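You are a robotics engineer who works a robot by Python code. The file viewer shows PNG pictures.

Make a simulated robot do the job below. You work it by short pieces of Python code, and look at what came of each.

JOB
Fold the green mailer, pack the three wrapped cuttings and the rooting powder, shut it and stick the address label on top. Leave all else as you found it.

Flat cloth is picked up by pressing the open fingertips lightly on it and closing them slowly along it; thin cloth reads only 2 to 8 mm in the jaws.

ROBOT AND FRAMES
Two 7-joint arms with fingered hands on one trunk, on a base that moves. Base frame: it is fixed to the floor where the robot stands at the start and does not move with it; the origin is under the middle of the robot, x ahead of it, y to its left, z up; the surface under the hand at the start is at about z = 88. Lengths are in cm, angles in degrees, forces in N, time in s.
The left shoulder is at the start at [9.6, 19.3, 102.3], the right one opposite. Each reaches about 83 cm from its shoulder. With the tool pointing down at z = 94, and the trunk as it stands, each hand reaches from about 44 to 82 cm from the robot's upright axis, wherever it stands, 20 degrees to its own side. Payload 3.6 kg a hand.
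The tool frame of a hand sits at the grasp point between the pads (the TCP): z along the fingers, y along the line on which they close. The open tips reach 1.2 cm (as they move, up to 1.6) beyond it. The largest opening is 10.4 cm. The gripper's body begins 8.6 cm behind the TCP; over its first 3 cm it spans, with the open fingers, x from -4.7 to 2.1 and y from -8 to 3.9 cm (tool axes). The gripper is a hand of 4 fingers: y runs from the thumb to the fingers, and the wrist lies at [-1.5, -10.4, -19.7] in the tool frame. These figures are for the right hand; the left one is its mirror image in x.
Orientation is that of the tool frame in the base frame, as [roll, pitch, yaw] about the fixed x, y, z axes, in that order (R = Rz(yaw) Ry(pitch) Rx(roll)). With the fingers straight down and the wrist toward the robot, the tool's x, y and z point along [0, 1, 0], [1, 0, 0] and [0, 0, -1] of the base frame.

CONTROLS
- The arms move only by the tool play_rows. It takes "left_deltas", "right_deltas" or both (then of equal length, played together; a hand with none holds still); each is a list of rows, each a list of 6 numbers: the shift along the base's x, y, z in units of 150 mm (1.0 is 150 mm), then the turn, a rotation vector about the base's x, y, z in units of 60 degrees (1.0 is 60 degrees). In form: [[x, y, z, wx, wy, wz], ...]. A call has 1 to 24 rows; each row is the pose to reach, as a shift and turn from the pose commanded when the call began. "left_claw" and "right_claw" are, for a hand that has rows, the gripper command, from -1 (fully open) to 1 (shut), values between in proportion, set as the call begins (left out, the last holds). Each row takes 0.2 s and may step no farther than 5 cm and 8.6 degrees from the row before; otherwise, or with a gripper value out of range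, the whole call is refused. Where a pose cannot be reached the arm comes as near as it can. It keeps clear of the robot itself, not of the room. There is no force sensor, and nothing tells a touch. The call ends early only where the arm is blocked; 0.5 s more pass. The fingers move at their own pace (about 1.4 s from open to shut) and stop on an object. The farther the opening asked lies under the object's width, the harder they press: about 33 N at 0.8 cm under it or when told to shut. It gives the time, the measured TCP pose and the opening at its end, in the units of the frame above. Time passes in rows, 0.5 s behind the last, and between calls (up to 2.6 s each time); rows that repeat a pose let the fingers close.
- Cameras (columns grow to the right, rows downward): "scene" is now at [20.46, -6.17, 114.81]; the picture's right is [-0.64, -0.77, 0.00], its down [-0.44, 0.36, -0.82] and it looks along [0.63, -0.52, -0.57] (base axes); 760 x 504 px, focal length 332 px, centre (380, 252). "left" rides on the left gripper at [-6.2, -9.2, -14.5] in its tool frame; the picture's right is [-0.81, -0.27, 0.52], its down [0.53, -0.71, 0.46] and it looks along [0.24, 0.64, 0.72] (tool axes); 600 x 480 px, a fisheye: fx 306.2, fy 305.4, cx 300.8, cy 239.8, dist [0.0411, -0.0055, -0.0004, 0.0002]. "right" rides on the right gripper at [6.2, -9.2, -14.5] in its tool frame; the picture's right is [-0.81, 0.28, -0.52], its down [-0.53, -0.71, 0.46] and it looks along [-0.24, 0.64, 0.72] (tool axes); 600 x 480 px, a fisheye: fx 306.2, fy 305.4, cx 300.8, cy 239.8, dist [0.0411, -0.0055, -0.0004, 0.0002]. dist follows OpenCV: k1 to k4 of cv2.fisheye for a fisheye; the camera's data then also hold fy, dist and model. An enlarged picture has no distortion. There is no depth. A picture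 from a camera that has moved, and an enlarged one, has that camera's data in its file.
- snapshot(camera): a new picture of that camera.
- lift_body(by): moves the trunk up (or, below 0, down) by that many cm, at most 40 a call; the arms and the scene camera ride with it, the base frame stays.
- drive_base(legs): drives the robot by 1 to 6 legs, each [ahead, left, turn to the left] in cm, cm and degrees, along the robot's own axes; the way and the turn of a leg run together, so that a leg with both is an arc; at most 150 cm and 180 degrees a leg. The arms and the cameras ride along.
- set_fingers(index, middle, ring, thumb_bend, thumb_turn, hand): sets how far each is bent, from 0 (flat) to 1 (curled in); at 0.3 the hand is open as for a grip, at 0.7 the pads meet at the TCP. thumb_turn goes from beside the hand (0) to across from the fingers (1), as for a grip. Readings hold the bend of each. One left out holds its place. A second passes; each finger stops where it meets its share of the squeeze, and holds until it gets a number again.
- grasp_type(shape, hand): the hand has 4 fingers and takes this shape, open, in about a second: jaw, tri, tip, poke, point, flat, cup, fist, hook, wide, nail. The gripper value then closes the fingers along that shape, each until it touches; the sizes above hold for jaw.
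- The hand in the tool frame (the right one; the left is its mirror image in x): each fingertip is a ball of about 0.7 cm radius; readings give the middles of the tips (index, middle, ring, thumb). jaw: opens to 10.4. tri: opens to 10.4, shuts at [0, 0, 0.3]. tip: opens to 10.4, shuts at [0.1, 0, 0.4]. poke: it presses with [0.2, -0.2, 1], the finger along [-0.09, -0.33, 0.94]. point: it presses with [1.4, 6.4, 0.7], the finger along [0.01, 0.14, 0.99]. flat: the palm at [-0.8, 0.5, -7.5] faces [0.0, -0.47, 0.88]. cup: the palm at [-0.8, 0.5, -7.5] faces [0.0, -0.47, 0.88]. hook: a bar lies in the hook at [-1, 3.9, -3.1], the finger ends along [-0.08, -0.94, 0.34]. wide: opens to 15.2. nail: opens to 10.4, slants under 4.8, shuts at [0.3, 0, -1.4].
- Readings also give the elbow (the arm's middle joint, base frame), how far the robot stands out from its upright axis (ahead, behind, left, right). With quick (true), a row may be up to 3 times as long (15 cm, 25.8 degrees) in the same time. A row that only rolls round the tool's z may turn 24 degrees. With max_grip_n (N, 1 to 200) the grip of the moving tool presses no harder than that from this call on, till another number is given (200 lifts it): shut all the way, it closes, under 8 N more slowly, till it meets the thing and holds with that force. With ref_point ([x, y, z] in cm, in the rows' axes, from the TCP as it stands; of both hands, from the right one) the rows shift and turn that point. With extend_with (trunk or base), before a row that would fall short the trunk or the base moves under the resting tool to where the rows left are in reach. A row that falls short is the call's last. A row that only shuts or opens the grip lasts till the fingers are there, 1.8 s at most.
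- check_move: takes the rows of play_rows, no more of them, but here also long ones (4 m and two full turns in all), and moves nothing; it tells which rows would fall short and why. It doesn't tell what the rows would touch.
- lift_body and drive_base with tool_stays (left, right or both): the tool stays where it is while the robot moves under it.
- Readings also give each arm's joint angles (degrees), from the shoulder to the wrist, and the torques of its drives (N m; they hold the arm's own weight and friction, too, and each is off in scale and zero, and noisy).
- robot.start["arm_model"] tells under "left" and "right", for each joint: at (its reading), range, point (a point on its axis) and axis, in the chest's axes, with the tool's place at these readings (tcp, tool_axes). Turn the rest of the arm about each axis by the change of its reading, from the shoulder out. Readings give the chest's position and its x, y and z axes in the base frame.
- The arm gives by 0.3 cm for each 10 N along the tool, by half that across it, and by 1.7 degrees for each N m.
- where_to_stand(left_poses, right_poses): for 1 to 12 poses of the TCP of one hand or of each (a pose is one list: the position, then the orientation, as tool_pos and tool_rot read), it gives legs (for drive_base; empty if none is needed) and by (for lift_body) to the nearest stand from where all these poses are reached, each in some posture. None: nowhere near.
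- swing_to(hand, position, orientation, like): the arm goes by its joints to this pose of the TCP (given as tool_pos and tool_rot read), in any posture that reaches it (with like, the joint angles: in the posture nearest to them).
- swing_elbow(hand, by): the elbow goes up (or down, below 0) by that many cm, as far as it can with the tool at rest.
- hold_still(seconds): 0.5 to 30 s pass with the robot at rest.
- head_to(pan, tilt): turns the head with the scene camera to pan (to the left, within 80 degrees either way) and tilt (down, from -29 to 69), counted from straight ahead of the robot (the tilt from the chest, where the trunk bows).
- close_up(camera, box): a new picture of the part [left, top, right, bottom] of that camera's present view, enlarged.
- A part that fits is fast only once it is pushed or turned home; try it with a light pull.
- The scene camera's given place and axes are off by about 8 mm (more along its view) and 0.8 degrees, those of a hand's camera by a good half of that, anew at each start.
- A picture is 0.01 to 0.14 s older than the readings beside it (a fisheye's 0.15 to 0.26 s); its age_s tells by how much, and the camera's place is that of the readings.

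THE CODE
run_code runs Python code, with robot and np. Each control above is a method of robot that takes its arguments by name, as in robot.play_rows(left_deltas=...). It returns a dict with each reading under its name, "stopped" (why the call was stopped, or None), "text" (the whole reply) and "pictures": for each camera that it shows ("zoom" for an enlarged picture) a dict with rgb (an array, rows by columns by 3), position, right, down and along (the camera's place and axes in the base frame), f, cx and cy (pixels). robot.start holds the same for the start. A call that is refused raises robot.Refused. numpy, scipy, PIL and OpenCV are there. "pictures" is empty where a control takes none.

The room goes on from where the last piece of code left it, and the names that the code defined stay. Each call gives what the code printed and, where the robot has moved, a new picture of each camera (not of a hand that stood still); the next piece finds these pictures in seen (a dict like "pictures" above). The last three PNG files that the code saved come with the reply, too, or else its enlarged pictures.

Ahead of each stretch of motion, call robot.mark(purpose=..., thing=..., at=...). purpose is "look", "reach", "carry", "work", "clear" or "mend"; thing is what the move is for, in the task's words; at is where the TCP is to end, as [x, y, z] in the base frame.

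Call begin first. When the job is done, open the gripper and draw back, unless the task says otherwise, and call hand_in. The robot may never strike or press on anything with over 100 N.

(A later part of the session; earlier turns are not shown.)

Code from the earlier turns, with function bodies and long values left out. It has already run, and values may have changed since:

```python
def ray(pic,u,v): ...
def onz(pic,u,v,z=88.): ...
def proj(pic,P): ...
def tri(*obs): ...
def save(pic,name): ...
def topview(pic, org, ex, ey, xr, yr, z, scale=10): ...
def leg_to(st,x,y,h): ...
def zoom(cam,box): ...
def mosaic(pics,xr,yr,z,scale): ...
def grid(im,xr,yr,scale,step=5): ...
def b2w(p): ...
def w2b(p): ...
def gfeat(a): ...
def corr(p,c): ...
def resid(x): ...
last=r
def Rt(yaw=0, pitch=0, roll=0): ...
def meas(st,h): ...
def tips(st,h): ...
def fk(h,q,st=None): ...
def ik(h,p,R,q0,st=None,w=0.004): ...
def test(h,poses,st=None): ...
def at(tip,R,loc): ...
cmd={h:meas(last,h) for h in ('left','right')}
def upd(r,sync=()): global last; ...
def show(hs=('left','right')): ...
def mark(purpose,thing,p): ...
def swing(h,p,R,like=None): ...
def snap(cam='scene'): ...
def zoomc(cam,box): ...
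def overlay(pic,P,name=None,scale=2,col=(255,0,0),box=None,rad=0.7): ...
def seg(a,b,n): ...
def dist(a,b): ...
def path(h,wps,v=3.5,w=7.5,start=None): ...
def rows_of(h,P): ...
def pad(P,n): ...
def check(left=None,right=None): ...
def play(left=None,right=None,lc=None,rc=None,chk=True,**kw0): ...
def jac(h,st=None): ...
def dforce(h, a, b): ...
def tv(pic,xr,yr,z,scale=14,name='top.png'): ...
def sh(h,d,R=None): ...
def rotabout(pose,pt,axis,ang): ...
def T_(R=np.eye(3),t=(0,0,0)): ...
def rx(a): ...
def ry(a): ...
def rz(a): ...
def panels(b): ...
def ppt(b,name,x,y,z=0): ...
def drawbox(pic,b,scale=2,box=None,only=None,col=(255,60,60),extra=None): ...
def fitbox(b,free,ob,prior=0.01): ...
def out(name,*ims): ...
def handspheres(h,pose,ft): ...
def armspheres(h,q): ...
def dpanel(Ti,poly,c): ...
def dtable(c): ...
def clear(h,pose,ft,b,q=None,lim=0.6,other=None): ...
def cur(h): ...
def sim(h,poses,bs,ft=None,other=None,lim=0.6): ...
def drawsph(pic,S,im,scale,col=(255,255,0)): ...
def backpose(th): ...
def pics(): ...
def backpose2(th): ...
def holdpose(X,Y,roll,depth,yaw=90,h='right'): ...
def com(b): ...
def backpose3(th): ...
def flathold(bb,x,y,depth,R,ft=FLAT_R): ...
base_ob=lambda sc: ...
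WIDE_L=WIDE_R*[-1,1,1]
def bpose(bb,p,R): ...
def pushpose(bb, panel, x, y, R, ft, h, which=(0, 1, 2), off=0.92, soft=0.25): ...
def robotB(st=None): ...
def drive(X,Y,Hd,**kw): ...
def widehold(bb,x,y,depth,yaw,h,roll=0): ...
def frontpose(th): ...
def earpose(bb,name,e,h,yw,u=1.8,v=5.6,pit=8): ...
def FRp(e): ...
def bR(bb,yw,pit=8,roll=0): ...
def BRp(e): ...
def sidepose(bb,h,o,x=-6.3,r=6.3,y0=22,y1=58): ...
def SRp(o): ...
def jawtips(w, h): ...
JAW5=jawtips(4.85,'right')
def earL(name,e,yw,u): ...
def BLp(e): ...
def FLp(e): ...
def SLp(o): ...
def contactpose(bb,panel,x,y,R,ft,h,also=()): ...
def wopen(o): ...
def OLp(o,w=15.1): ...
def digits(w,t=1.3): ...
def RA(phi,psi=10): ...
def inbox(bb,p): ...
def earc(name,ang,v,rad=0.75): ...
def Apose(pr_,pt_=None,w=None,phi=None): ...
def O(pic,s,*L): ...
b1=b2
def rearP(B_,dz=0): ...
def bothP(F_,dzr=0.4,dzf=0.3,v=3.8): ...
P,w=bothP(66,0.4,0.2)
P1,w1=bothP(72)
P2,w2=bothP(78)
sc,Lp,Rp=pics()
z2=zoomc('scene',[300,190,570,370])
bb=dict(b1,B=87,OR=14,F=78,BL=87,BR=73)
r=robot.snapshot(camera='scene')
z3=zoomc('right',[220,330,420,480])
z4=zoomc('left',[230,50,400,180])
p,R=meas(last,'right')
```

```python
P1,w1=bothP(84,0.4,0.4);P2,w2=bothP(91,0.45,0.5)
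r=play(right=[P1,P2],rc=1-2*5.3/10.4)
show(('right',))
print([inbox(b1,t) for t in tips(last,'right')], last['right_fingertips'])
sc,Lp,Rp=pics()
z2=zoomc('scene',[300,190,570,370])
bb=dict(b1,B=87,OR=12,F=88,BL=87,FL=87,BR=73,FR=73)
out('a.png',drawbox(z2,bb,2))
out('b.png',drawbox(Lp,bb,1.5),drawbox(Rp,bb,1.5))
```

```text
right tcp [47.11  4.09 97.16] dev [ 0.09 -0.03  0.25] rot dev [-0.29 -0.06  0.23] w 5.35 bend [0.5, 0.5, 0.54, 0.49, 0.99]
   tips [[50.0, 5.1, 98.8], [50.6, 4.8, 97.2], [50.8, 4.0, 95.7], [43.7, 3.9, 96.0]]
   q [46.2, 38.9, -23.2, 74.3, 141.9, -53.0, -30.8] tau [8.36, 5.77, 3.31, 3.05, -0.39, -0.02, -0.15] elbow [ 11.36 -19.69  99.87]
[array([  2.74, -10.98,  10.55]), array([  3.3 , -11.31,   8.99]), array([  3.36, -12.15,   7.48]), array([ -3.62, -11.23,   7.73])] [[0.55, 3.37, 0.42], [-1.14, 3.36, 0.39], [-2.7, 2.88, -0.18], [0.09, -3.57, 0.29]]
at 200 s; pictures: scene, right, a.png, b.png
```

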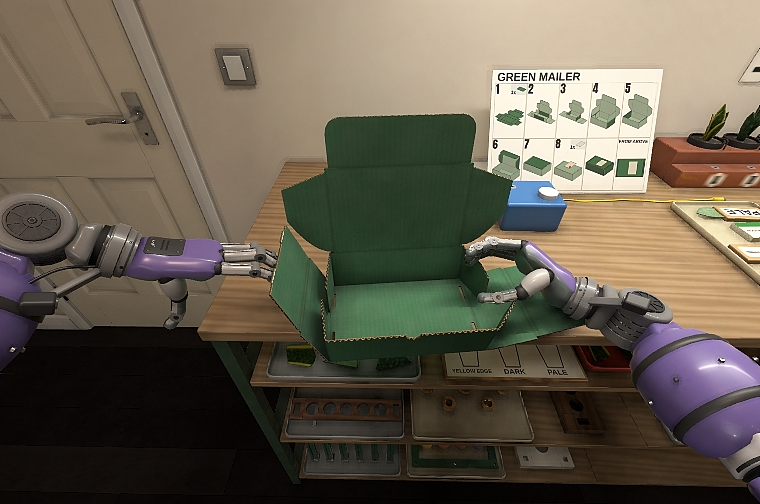

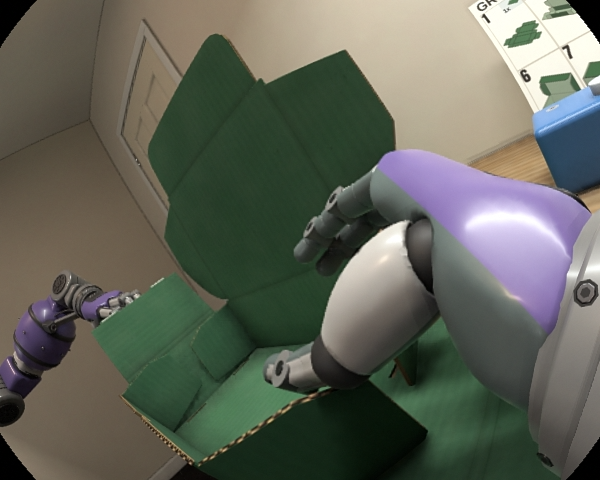

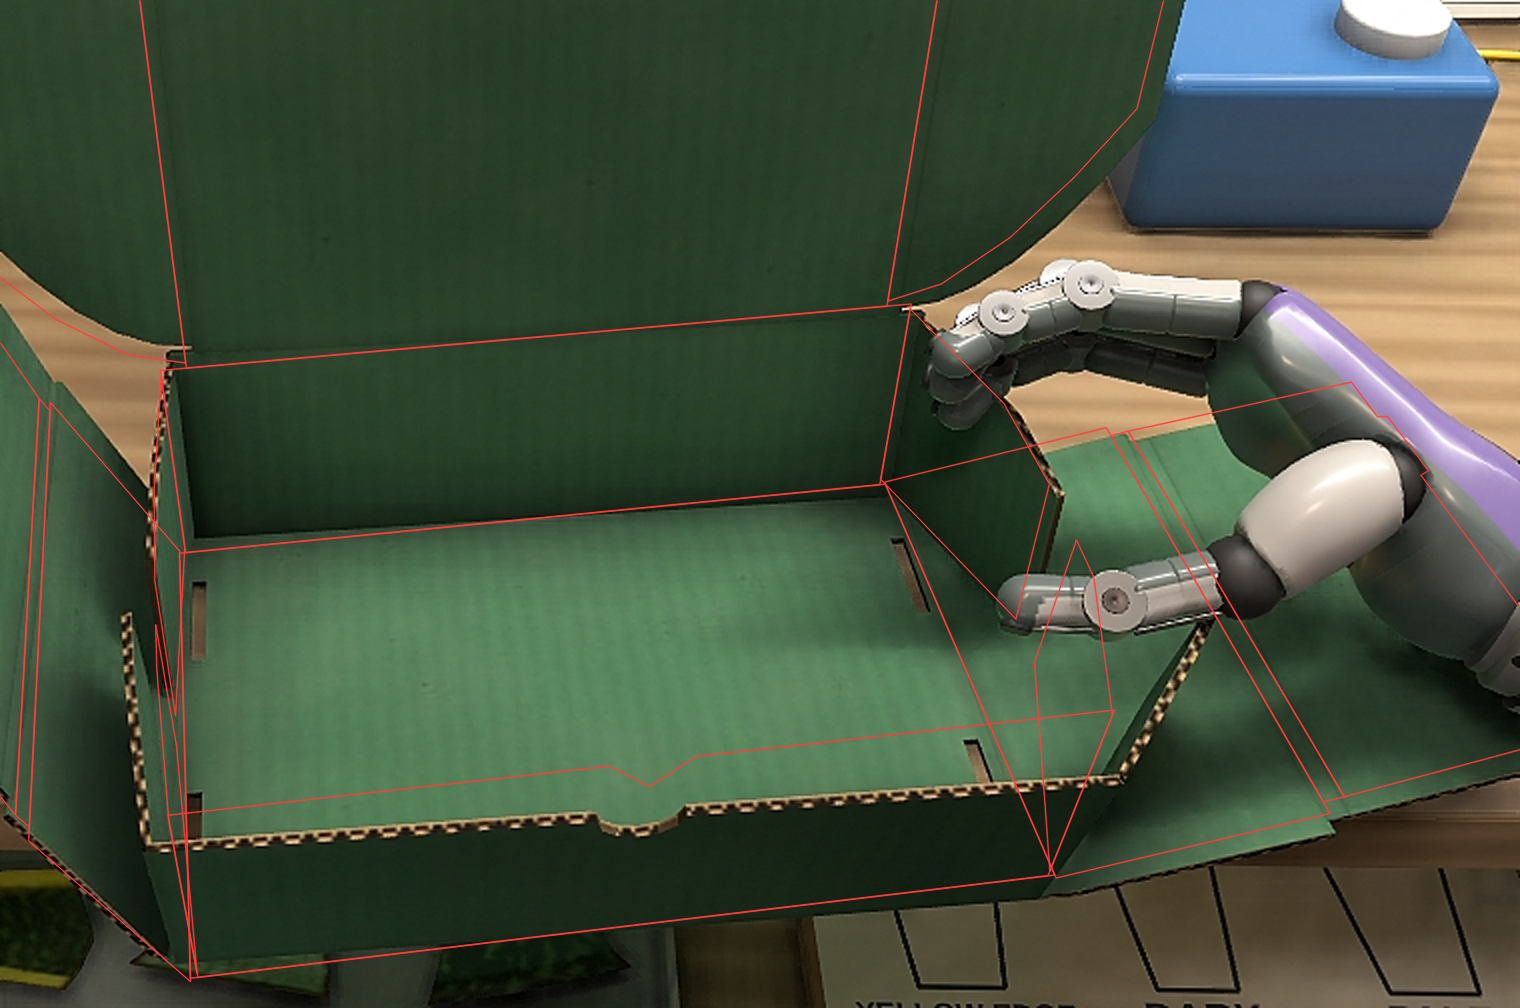

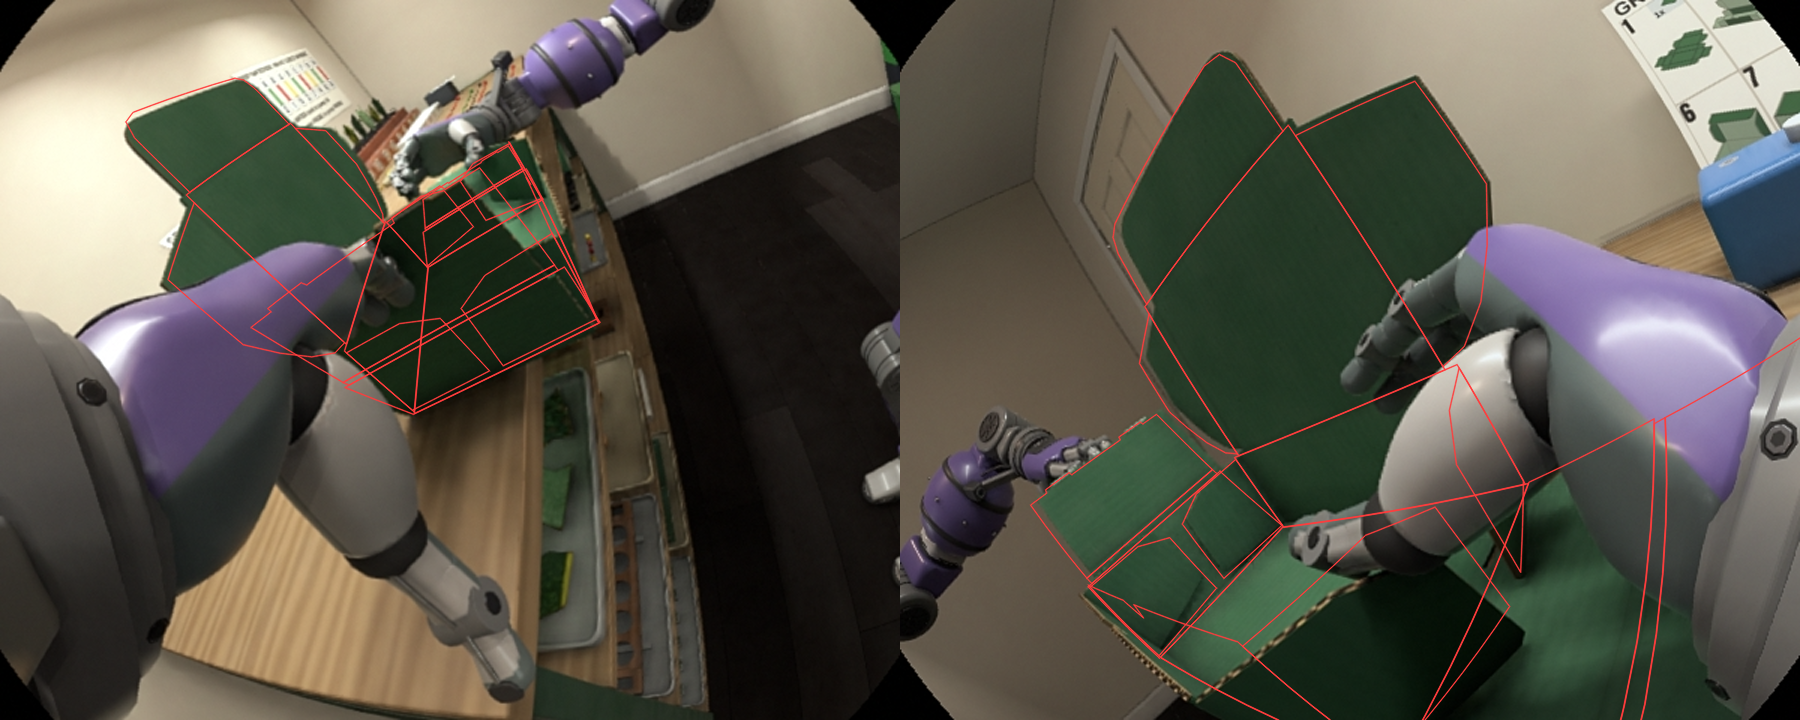

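```python
ob=O(z2,2,('base',7.9,12.2,191,538),('base',7.9,-12.2,897,494),('B',7.8,12,169,352),('B',7.8,-12,922,311),('F',-7.8,12,148,843),('F',-7.8,-12,1122,775),('FL',-6.05,7.4,131,613),('BR',6.05,-7.4,1057,490),('OL',8,7.85,62,383),('OR',-8,-7.85,1333,828),('BL',.3,7.4,170,695))
ob+=O(Rp,1.5,('tuck',5.4,-10.7,1238-900,62),('DR',12.3,-6.9,1416-900,78),('FR',-.3,-7.4,1525-900,634),('IL',-7.35,7.65,1040-900,495),('IL',7.35,7.65,1163-900,408),('F',-7.8,12,1083-900,594))
b2=fitbox(dict(bb,FR=45,F=80),['x','y','yaw','roll','F','B','FL','BL','FR','BR','OL','IL','OR'],ob)
z=zoomc('scene',[255,215,385,375])
z3=zoomc('right',[80,260,300,470])
out('a.png',drawbox(z,b2,2))
out('b.png',drawbox(z3,b2,2))
```

```text
{'x': 45.68, 'y': 15.65, 'yaw': 5.49, 'roll': -0.13, 'F': 78.19, 'B': 85.7, 'FL': 84.77, 'BL': 86.86, 'FR': 54.65, 'BR': 71.87, 'OL': 66.38, 'IL': 5.79, 'OR': 17.68} res [0.8 0.1 0.1 0.1 1.1 0.9 0.1 0.2 0.1 0.8 0.1 2.7 2.  0.5 2.7 0.8 2.2]
at 200 s; pictures: a.png, b.png
```

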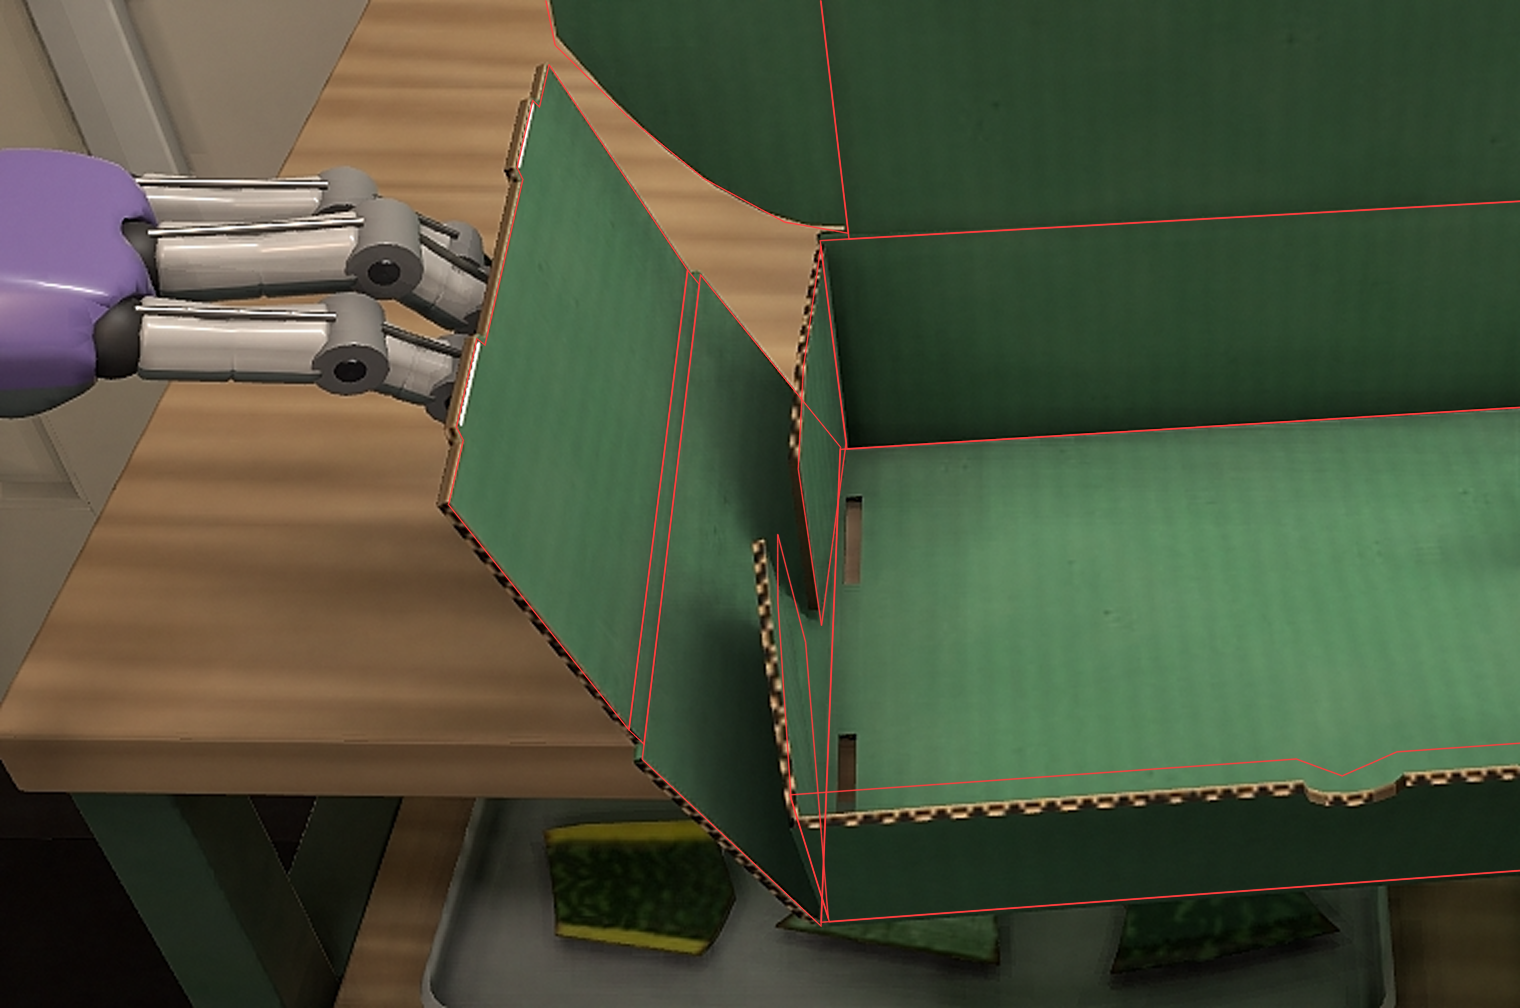

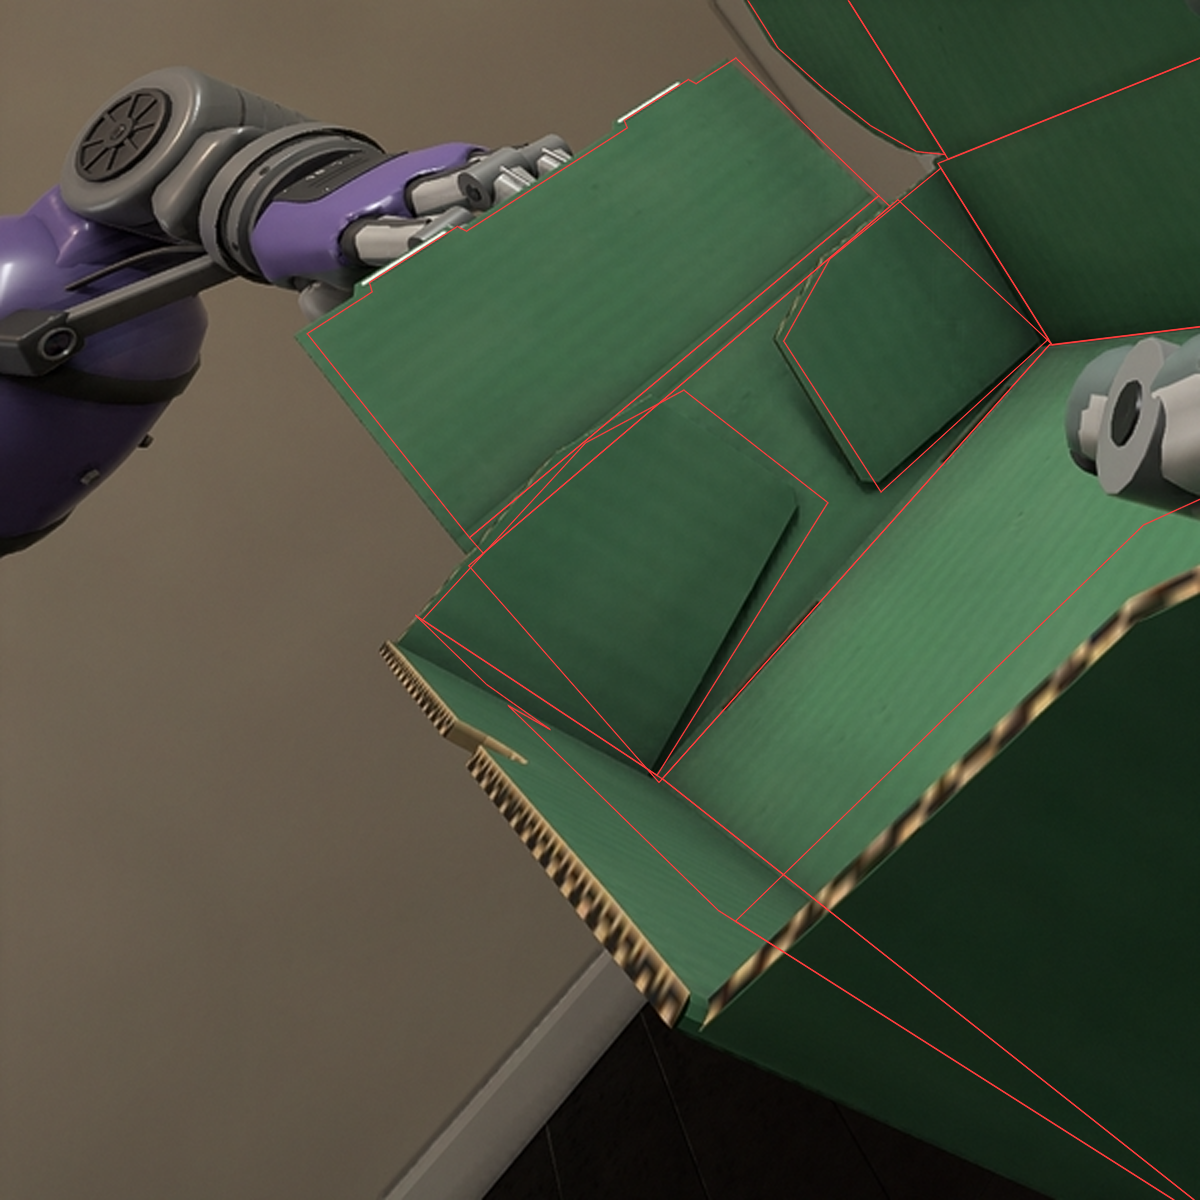

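```python
sc,Lp,Rp=pics()
z2=zoomc('scene',[300,190,570,370])
bb=dict(b2,F=75,FR=48)
out('a.png',drawbox(z2,bb,2))
out('b.png',drawbox(Lp,bb,1.5),drawbox(Rp,bb,1.5))
```

```text
at 200 s; pictures: a.png, b.png
```

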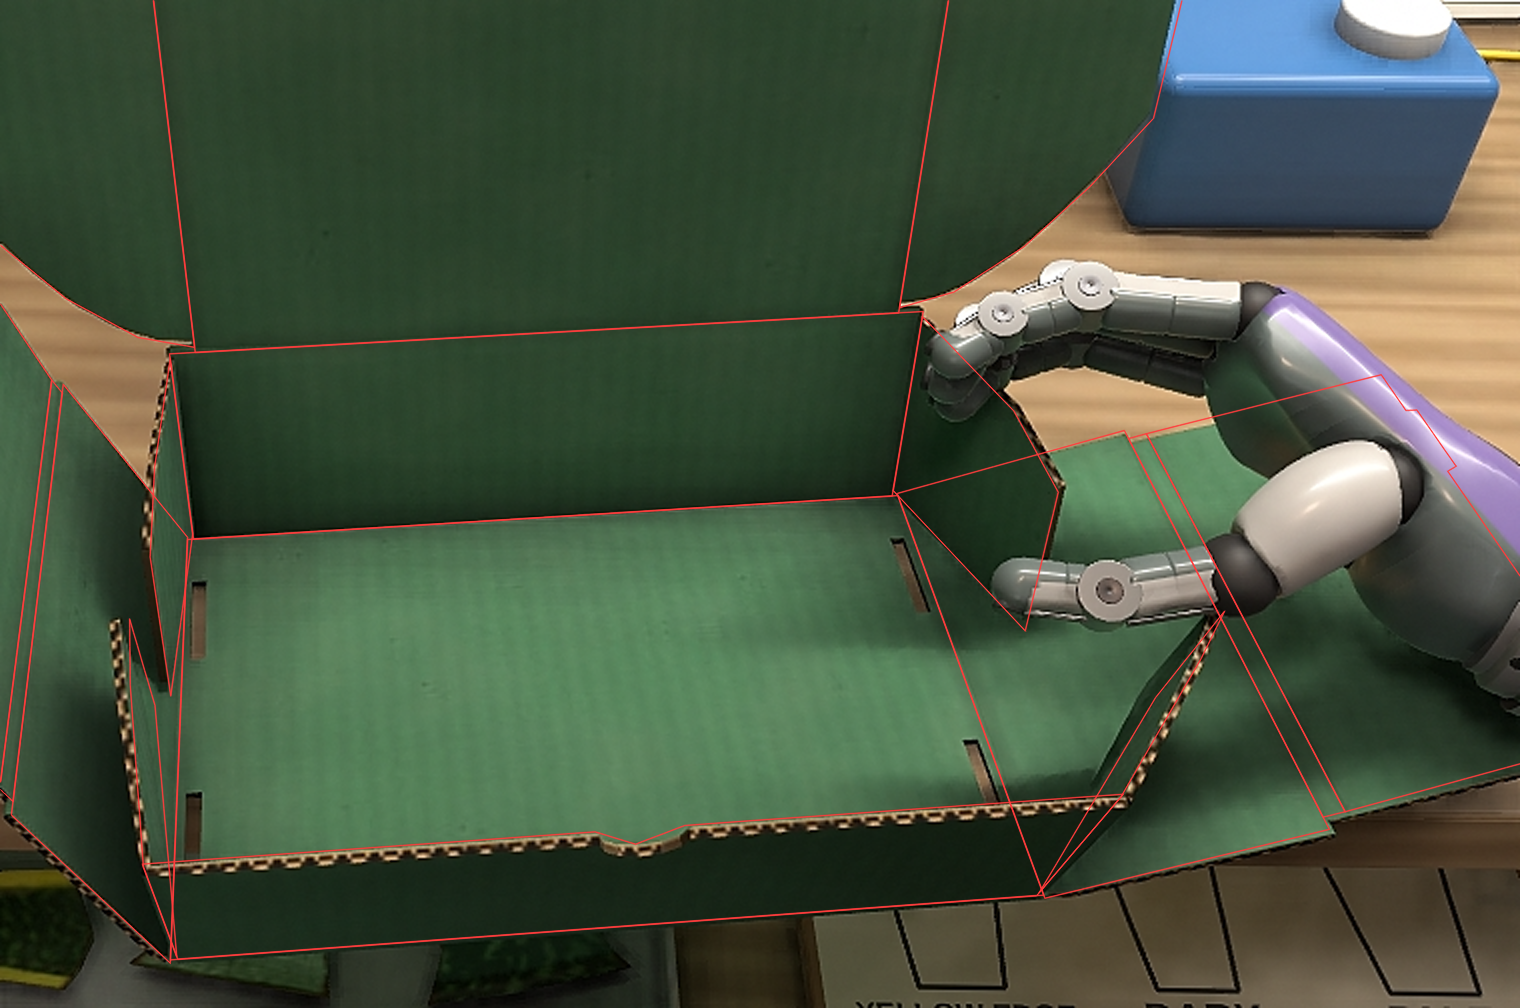

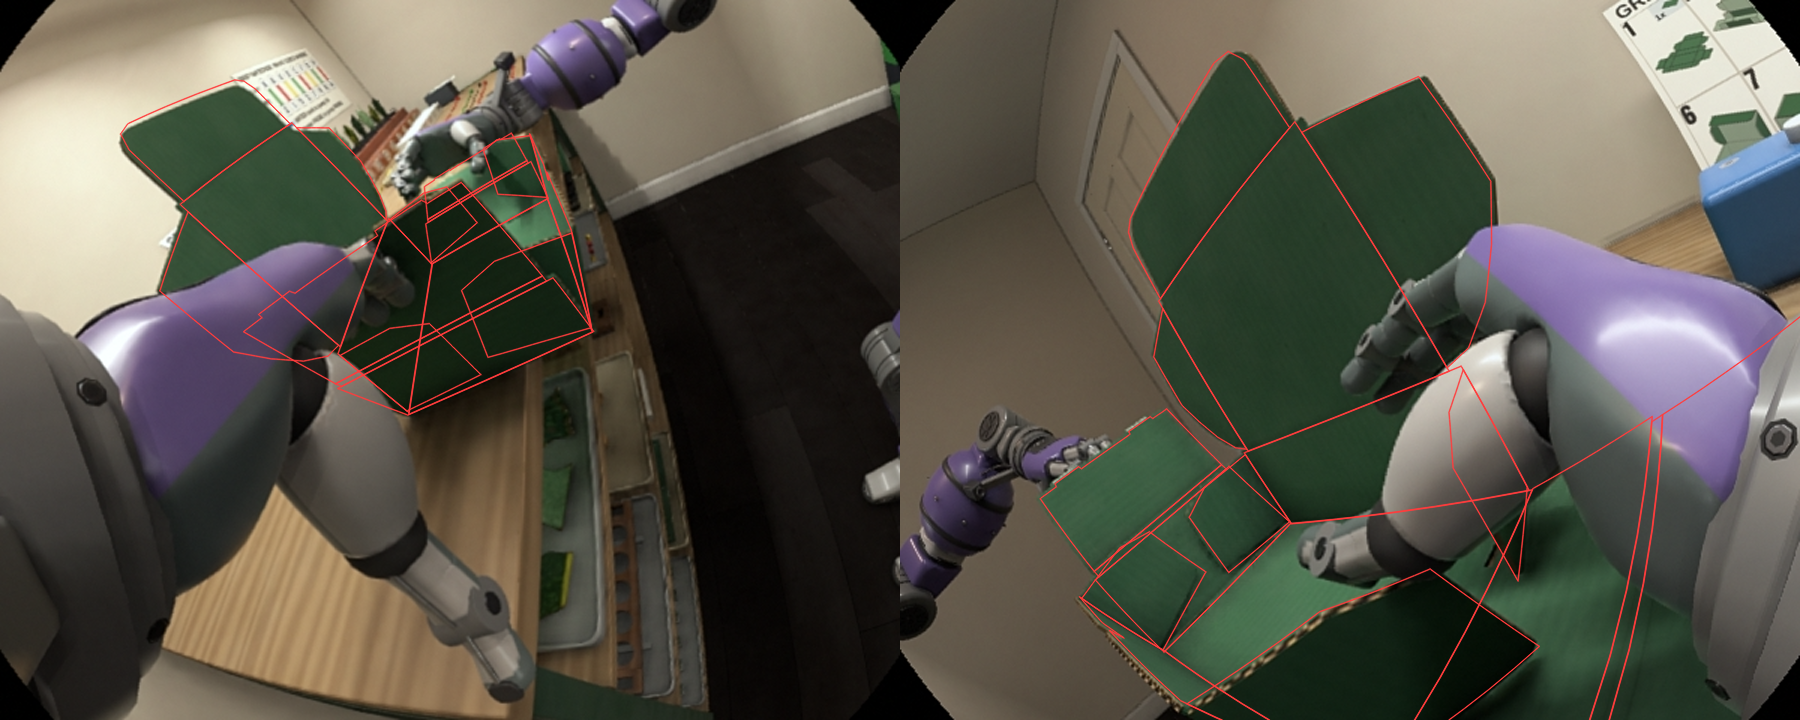

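```python
b1=dict(b2,F=74.5,FR=48,FL=82,roll=0)
print(type(wopen), WIDE_L)
try:
    for w in (15.1,12,10,6): print(w,wopen(w))
except Exception as e: print(e)
print([j['range'] for j in robot.start['arm_model']['left']['joints']] if 'joints' in robot.start['arm_model']['left'] else robot.start['arm_model']['left'])
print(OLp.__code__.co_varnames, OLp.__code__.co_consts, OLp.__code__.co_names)
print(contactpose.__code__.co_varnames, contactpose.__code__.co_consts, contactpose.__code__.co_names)
print(bR(b1,-90,0),bR(b1,-90,15))
S=handspheres('left',(np.zeros(3),np.eye(3)),WIDE_L)
for s in S: print(s)
print([inbox(b1,t) for t in tips(last,'left')], inbox(b1,cmd['left'][0]))
```

```text
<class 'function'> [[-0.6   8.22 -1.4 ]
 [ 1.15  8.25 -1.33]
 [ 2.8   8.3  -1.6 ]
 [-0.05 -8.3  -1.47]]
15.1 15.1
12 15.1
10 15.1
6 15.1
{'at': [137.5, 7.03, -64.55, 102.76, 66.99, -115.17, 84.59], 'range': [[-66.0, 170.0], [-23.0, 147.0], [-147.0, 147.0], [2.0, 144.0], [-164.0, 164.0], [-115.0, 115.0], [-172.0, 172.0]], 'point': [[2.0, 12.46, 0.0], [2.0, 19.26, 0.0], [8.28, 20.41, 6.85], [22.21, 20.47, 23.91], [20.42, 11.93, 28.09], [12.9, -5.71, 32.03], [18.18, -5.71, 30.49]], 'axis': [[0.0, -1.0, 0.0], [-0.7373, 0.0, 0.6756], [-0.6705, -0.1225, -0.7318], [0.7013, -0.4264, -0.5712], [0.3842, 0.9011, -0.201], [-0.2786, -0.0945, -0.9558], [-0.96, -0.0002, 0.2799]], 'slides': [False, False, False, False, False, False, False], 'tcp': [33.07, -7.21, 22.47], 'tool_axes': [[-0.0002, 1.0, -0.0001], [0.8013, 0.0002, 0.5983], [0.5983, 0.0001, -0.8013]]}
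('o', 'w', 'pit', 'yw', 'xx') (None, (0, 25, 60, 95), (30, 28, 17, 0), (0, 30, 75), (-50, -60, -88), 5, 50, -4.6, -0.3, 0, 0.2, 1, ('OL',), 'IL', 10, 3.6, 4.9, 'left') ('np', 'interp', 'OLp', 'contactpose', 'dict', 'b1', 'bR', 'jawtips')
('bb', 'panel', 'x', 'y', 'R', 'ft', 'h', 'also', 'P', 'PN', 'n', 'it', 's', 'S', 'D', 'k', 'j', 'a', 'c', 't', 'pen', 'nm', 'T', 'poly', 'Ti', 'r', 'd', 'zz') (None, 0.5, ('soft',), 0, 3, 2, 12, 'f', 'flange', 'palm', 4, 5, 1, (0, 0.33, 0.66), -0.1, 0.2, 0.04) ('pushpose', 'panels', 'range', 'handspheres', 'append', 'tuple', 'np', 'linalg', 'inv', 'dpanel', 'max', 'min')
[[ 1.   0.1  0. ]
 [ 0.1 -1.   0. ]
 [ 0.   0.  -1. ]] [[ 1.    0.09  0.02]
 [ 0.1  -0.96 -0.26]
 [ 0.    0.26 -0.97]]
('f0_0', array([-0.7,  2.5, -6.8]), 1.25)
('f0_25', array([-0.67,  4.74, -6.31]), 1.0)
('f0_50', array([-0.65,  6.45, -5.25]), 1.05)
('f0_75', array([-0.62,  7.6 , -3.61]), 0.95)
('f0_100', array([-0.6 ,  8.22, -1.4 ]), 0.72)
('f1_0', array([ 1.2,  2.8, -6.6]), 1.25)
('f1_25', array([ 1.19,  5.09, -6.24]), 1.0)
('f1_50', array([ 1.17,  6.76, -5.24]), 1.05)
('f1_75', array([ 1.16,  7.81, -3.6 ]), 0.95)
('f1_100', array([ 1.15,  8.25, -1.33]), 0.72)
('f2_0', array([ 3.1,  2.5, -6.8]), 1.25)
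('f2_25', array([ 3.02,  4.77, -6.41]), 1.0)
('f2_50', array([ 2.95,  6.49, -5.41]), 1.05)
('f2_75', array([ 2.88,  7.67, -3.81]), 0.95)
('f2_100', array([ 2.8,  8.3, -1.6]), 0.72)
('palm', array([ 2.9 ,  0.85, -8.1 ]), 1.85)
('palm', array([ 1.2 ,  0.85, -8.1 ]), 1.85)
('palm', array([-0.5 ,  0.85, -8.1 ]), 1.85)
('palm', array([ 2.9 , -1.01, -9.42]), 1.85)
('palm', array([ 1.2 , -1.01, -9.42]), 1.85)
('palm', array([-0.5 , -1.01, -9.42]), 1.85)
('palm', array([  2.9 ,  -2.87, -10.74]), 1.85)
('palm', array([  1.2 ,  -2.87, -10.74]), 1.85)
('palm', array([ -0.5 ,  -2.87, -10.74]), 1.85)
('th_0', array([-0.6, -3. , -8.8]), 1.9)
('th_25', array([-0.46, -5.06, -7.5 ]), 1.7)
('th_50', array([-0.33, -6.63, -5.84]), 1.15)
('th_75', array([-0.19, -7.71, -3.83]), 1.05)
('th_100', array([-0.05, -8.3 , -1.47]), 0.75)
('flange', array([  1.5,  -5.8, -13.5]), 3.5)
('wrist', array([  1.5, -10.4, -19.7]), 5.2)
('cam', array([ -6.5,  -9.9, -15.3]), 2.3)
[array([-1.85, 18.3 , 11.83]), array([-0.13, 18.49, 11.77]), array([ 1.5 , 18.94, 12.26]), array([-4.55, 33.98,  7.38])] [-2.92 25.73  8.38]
at 200 s; pictures: none, as the robot has not moved
```

```python
def rollP(O_,al,r_,w,x=0.3,pit=0,yw=-89,bb=None,h='left'):
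    bb=b1 if bb is None else bb
    s='L' if h=='left' else 'R'; sg=1 if h=='left' else -1
    b=dict(bb); b['O'+s]=O_; b['S'+s]=al/2; b['I'+s]=al/2
    R=bR(b,sg*yw,pit)
    ft=jawtips(w,h)
    P=contactpose(b,'I'+s,x,sg*r_,R,ft,h)
    return P,b,ft
print(jawtips(15.1,'left'))
plan=[(72,7,5.1,-0.6,12,-83),(80,9,5.3,0.2,8,-86),(88,12,5.5,0.7,4,-88),(92,22,5.6,0.7,0,-89),(92,35,5.5,0.7,0,-89),(92,48,5.4,0.7,0,-89),(92,60,5.3,0.7,0,-89)]
Ps=[];bs=[]
for O_,al,r_,x,pit,yw in plan:
    P,b,ft=rollP(O_,al,r_,15.1,x,pit,yw); Ps.append(P); bs.append(b)
    print(O_,al,inbox(b1,P[0]),[inbox(b1,P[0]+P[1]@t) for t in ft])
sim('left',Ps,bs,ft=WIDE_L,lim=1.0)
print(check(left=path('left',Ps)))
```

```text
[[-0.6   8.27 -1.38]
 [ 1.12  8.27 -1.35]
 [ 2.75  8.27 -1.58]
 [-0.05 -8.27 -1.46]]
72 7 [-2.19 24.46  9.75] [array([-1.84, 16.64, 12.82]), array([-0.13, 16.84, 12.79]), array([ 1.48, 17.09, 13.01]), array([-3.27, 32.78,  9.46])]
80 9 [-1.16 22.65 11.05] [array([-1.2 , 14.63, 13.57]), array([ 0.51, 14.75, 13.54]), array([ 2.14, 14.89, 13.77]), array([-1.8 , 31.02, 11.35])]
88 12 [-0.5  20.56 12.03] [array([-0.81, 12.39, 13.99]), array([ 0.91, 12.45, 13.96]), array([ 2.54, 12.52, 14.19]), array([-0.84, 28.9 , 12.91])]
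92 22 [-0.39 18.65 12.51] [array([-0.85, 10.37, 13.89]), array([ 0.87, 10.4 , 13.86]), array([ 2.5 , 10.42, 14.09]), array([-0.58, 26.91, 13.97])]
92 35 [-0.36 17.44 11.96] [array([-0.82,  9.16, 13.34]), array([ 0.9 ,  9.19, 13.31]), array([ 2.53,  9.22, 13.54]), array([-0.55, 25.71, 13.42])]
92 48 [-0.34 16.4  11.18] [array([-0.79,  8.12, 12.56]), array([ 0.93,  8.15, 12.53]), array([ 2.56,  8.18, 12.76]), array([-0.53, 24.67, 12.64])]
92 60 [-0.33 15.64 10.29] [array([-0.78,  7.36, 11.67]), array([ 0.94,  7.39, 11.64]), array([ 2.57,  7.42, 11.87]), array([-0.52, 23.91, 11.75])]
0 [41.2 39.8 98. ] e0.0 [ 63  51 -28  94 101 -80 -54] ['IL:f0_100 0.0out']
1 [42.4 38.1 99.3] e0.0 [ 74  49 -38  91 101 -81 -52] ['IL:f0_100 0.1out']
2 [ 43.2  36.1 100.3] e0.0 [ 82  47 -47  90 100 -81 -50] ['IL:f0_100 0.1out']
3 [ 43.5  34.2 100.7] e0.0 [ 89  46 -56  90  99 -80 -46] ['IL:f1_100 0.0out']
4 [ 43.7  33.  100.2] e0.0 [ 91  45 -60  90 100 -77 -46] ['IL:f1_100 0.0out']
5 [43.8 31.9 99.4] e0.0 [ 92  44 -62  90 100 -75 -45] ['IL:f1_100 -0.0out']
6 [43.9 31.2 98.5] e0.0 [ 92  44 -64  90 100 -73 -45] ['IL:f1_100 -0.0out']
True
at 200 s; pictures: scene, right
```

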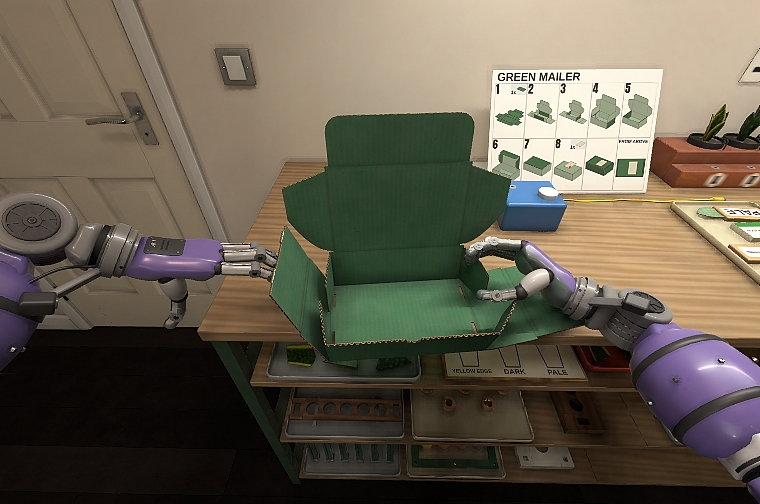

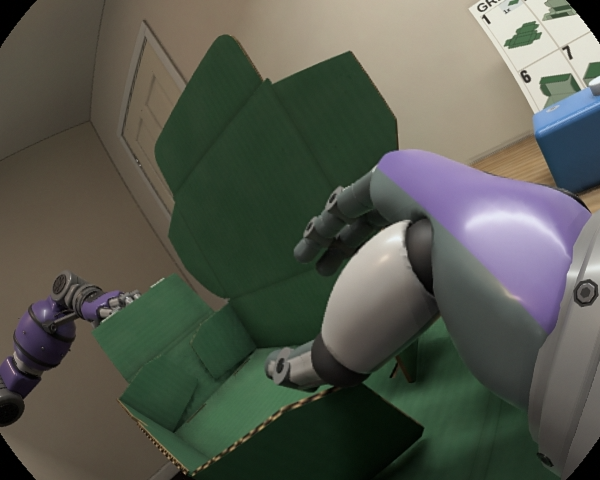

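```python
mark('work','left side wall of the mailer (stand it up and roll the inner wall in)',Ps[5][0])
r=play(left=Ps[:6])
show()
def look(bb,box=[270,190,540,370],hs=1.5):
    global sc,Lp,Rp,z2
    sc,Lp,Rp=pics()
    z2=zoomc('scene',box)
    out('a.png',drawbox(z2,bb,2))
    out('b.png',drawbox(Lp,bb,hs),drawbox(Rp,bb,hs))
look(dict(bs[5],FL=92,BL=92))
```

```text
left tcp [43.6  32.07 99.33] dev [-0.18  0.13 -0.07] rot dev [-0.11  0.09  0.31] w 15.16 bend [0.14, 0.18, 0.13, 0.0, 1.0]
   tips [[43.9, 23.8, 100.8], [45.6, 24.2, 100.6], [47.4, 24.1, 101.1], [42.7, 40.4, 100.8]]
   q [77.1, 35.3, -37.1, 90.5, 85.6, -90.5, -44.1] tau [15.24, 1.88, 5.21, 3.85, 0.57, 0.69, -0.1] elbow [ 20.14  54.64 107.82]
right tcp [47.    4.04 97.23] dev [-0.02 -0.08  0.32] rot dev [-0.13 -0.54  0.09] w 5.3 bend [0.5, 0.5, 0.5, 0.5, 1.0]
   tips [[49.9, 5.0, 98.9], [50.5, 4.7, 97.3], [51.1, 4.1, 95.8], [43.7, 3.9, 95.9]]
   q [45.8, 38.6, -22.9, 74.4, 142.0, -53.0, -31.5] tau [9.28, 5.9, 3.29, 2.52, -0.3, 0.01, 0.01] elbow [ 10.96 -19.    99.55]
at 202 s; pictures: scene, left, a.png, b.png
```

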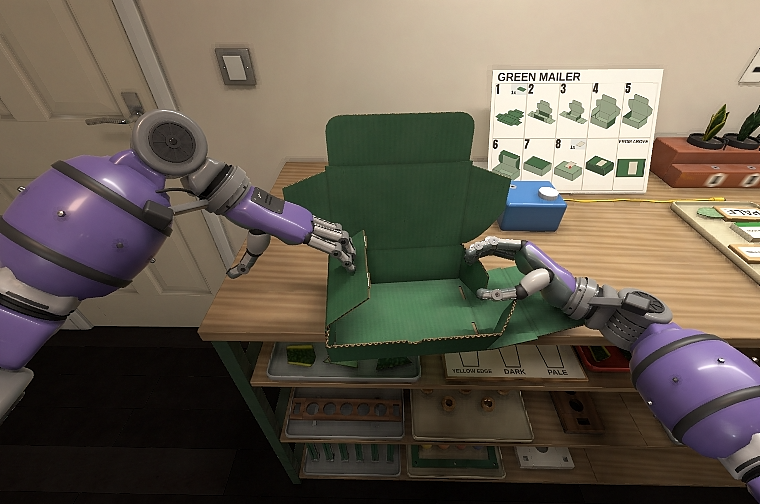

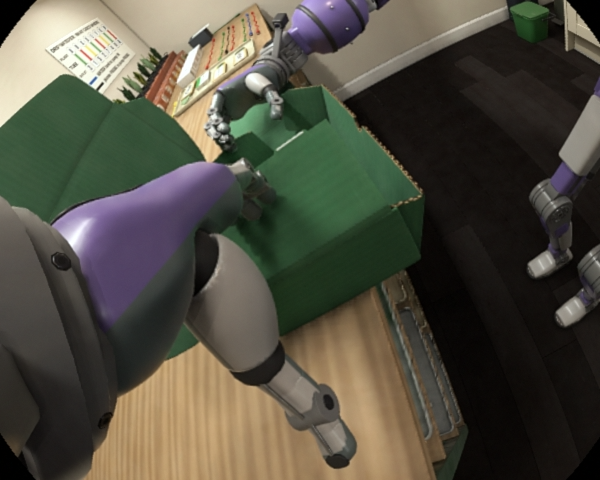

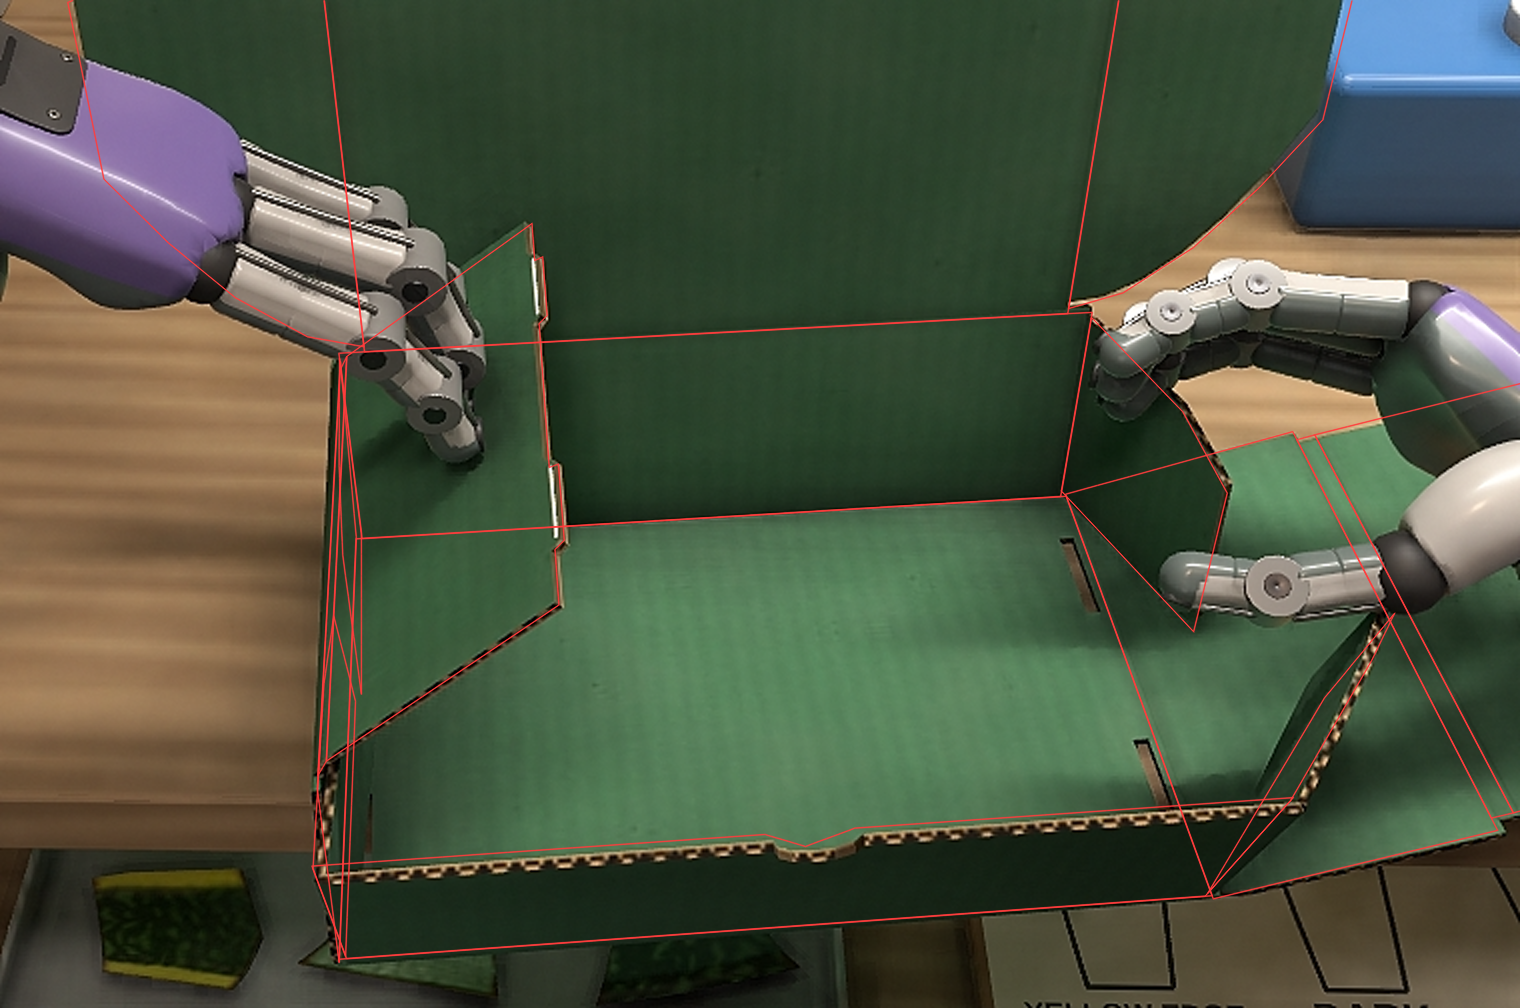

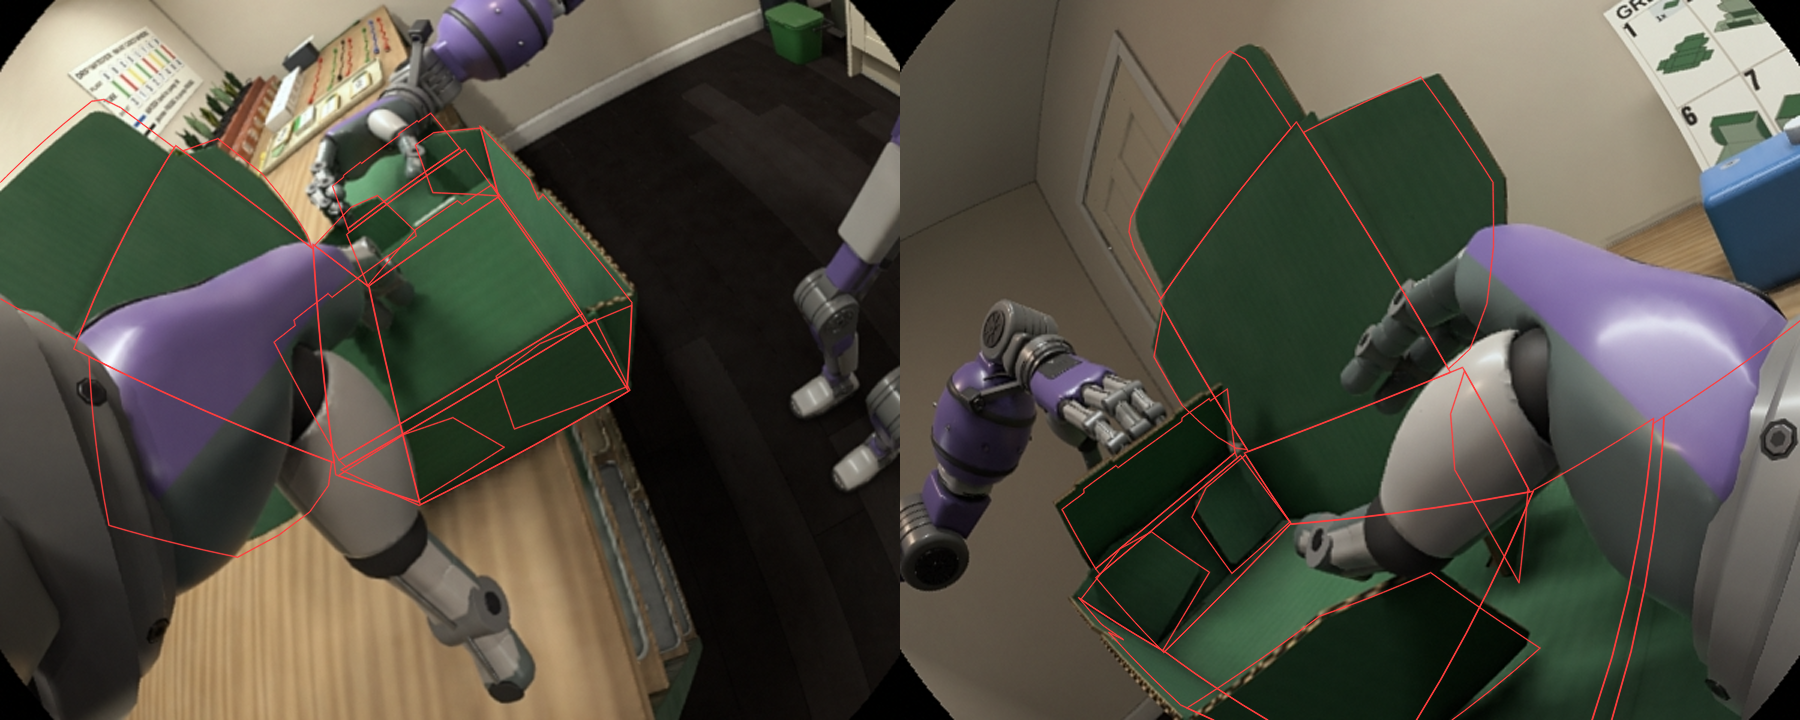

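```python
plan=[(92,58,5.4,13.2,2),(92,68,5.4,11.2,4),(92,78,5.3,9.2,6),(92,86,5.2,7.2,8),(92,92,5.1,5.6,10)]
Ps=[];bs=[]
for O_,al,r_,w,pit in plan:
    P,b,ft=rollP(O_,al,r_,w,0.7,pit); Ps.append(P); bs.append(b)
    print(O_,al,inbox(b1,P[0]),[inbox(b1,P[0]+P[1]@t) for t in ft[[1,3]]], clear('left',P,ft,b))
mark('work','left inner wall of the mailer (roll it over the ears)',Ps[-1][0])
r=play(left=Ps,lc=1-2*5.6/15.2)
show(); print([inbox(b1,t) for t in tips(last,'left')])
look(dict(bs[-1],FL=92,BL=92))
```

```text
92 58 [-0.26 14.71 11.12] [array([ 0.99,  7.44, 11.84]), array([-0.44, 22.05, 11.43])] ['IL:f1_100 -0.0out']
92 68 [-0.18 13.13 10.71] [array([ 1.05,  6.84, 11.03]), array([-0.34, 19.44, 10.26])] ['IL:f1_100 0.0out']
92 78 [-0.13 11.8  10.  ] [array([ 1.09,  6.49, 10.12]), array([-0.27, 17.06,  9.12])] ['IL:f1_100 -0.0out']
92 86 [-0.12 10.66  9.26] [array([1.08, 6.33, 9.37]), array([-0.24, 14.88,  8.28])] ['IL:f1_100 0.0out']
92 92 [-0.11  9.84  8.63] [array([1.07, 6.31, 8.81]), array([-0.22, 13.24,  7.69])] ['OL:th_100 0.4out', 'SL:th_100 0.5out', 'IL:f1_100 0.0out']
left tcp [44.59 25.42 97.72] dev [-0.04 -0.01  0.87] rot dev [-0.85 -0.5   0.41] w 7.28 bend [0.45, 0.49, 0.46, 0.38, 0.99]
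   tips [[44.5, 21.4, 98.0], [46.1, 22.2, 98.2], [47.8, 21.9, 98.4], [43.9, 30.2, 96.5]]
   q [72.1, 29.1, -35.8, 88.5, 85.6, -81.2, -46.4] tau [8.88, 2.31, 0.97, 1.97, -0.81, -1.11, -0.17] elbow [ 20.2   51.64 105.09]
right tcp [46.99  4.02 97.22] dev [-0.03 -0.1   0.31] rot dev [-0.13 -0.54  0.09] w 5.27 bend [0.5, 0.5, 0.49, 0.5, 1.0]
   tips [[49.9, 5.0, 98.9], [50.5, 4.7, 97.3], [51.1, 4.2, 96.0], [43.8, 3.8, 96.0]]
   q [46.0, 38.5, -22.9, 74.2, 142.0, -53.1, -31.6] tau [8.72, 6.46, 3.07, 2.71, -0.45, 0.14, 0.02] elbow [ 11.42 -19.2   99.81]
[array([-0.62,  5.82,  9.83]), array([ 1.03,  6.44, 10.01]), array([ 2.76,  6.06, 10.23]), array([-0.34, 14.63,  8.28])]
at 204 s; pictures: scene, left, a.png, b.png
```

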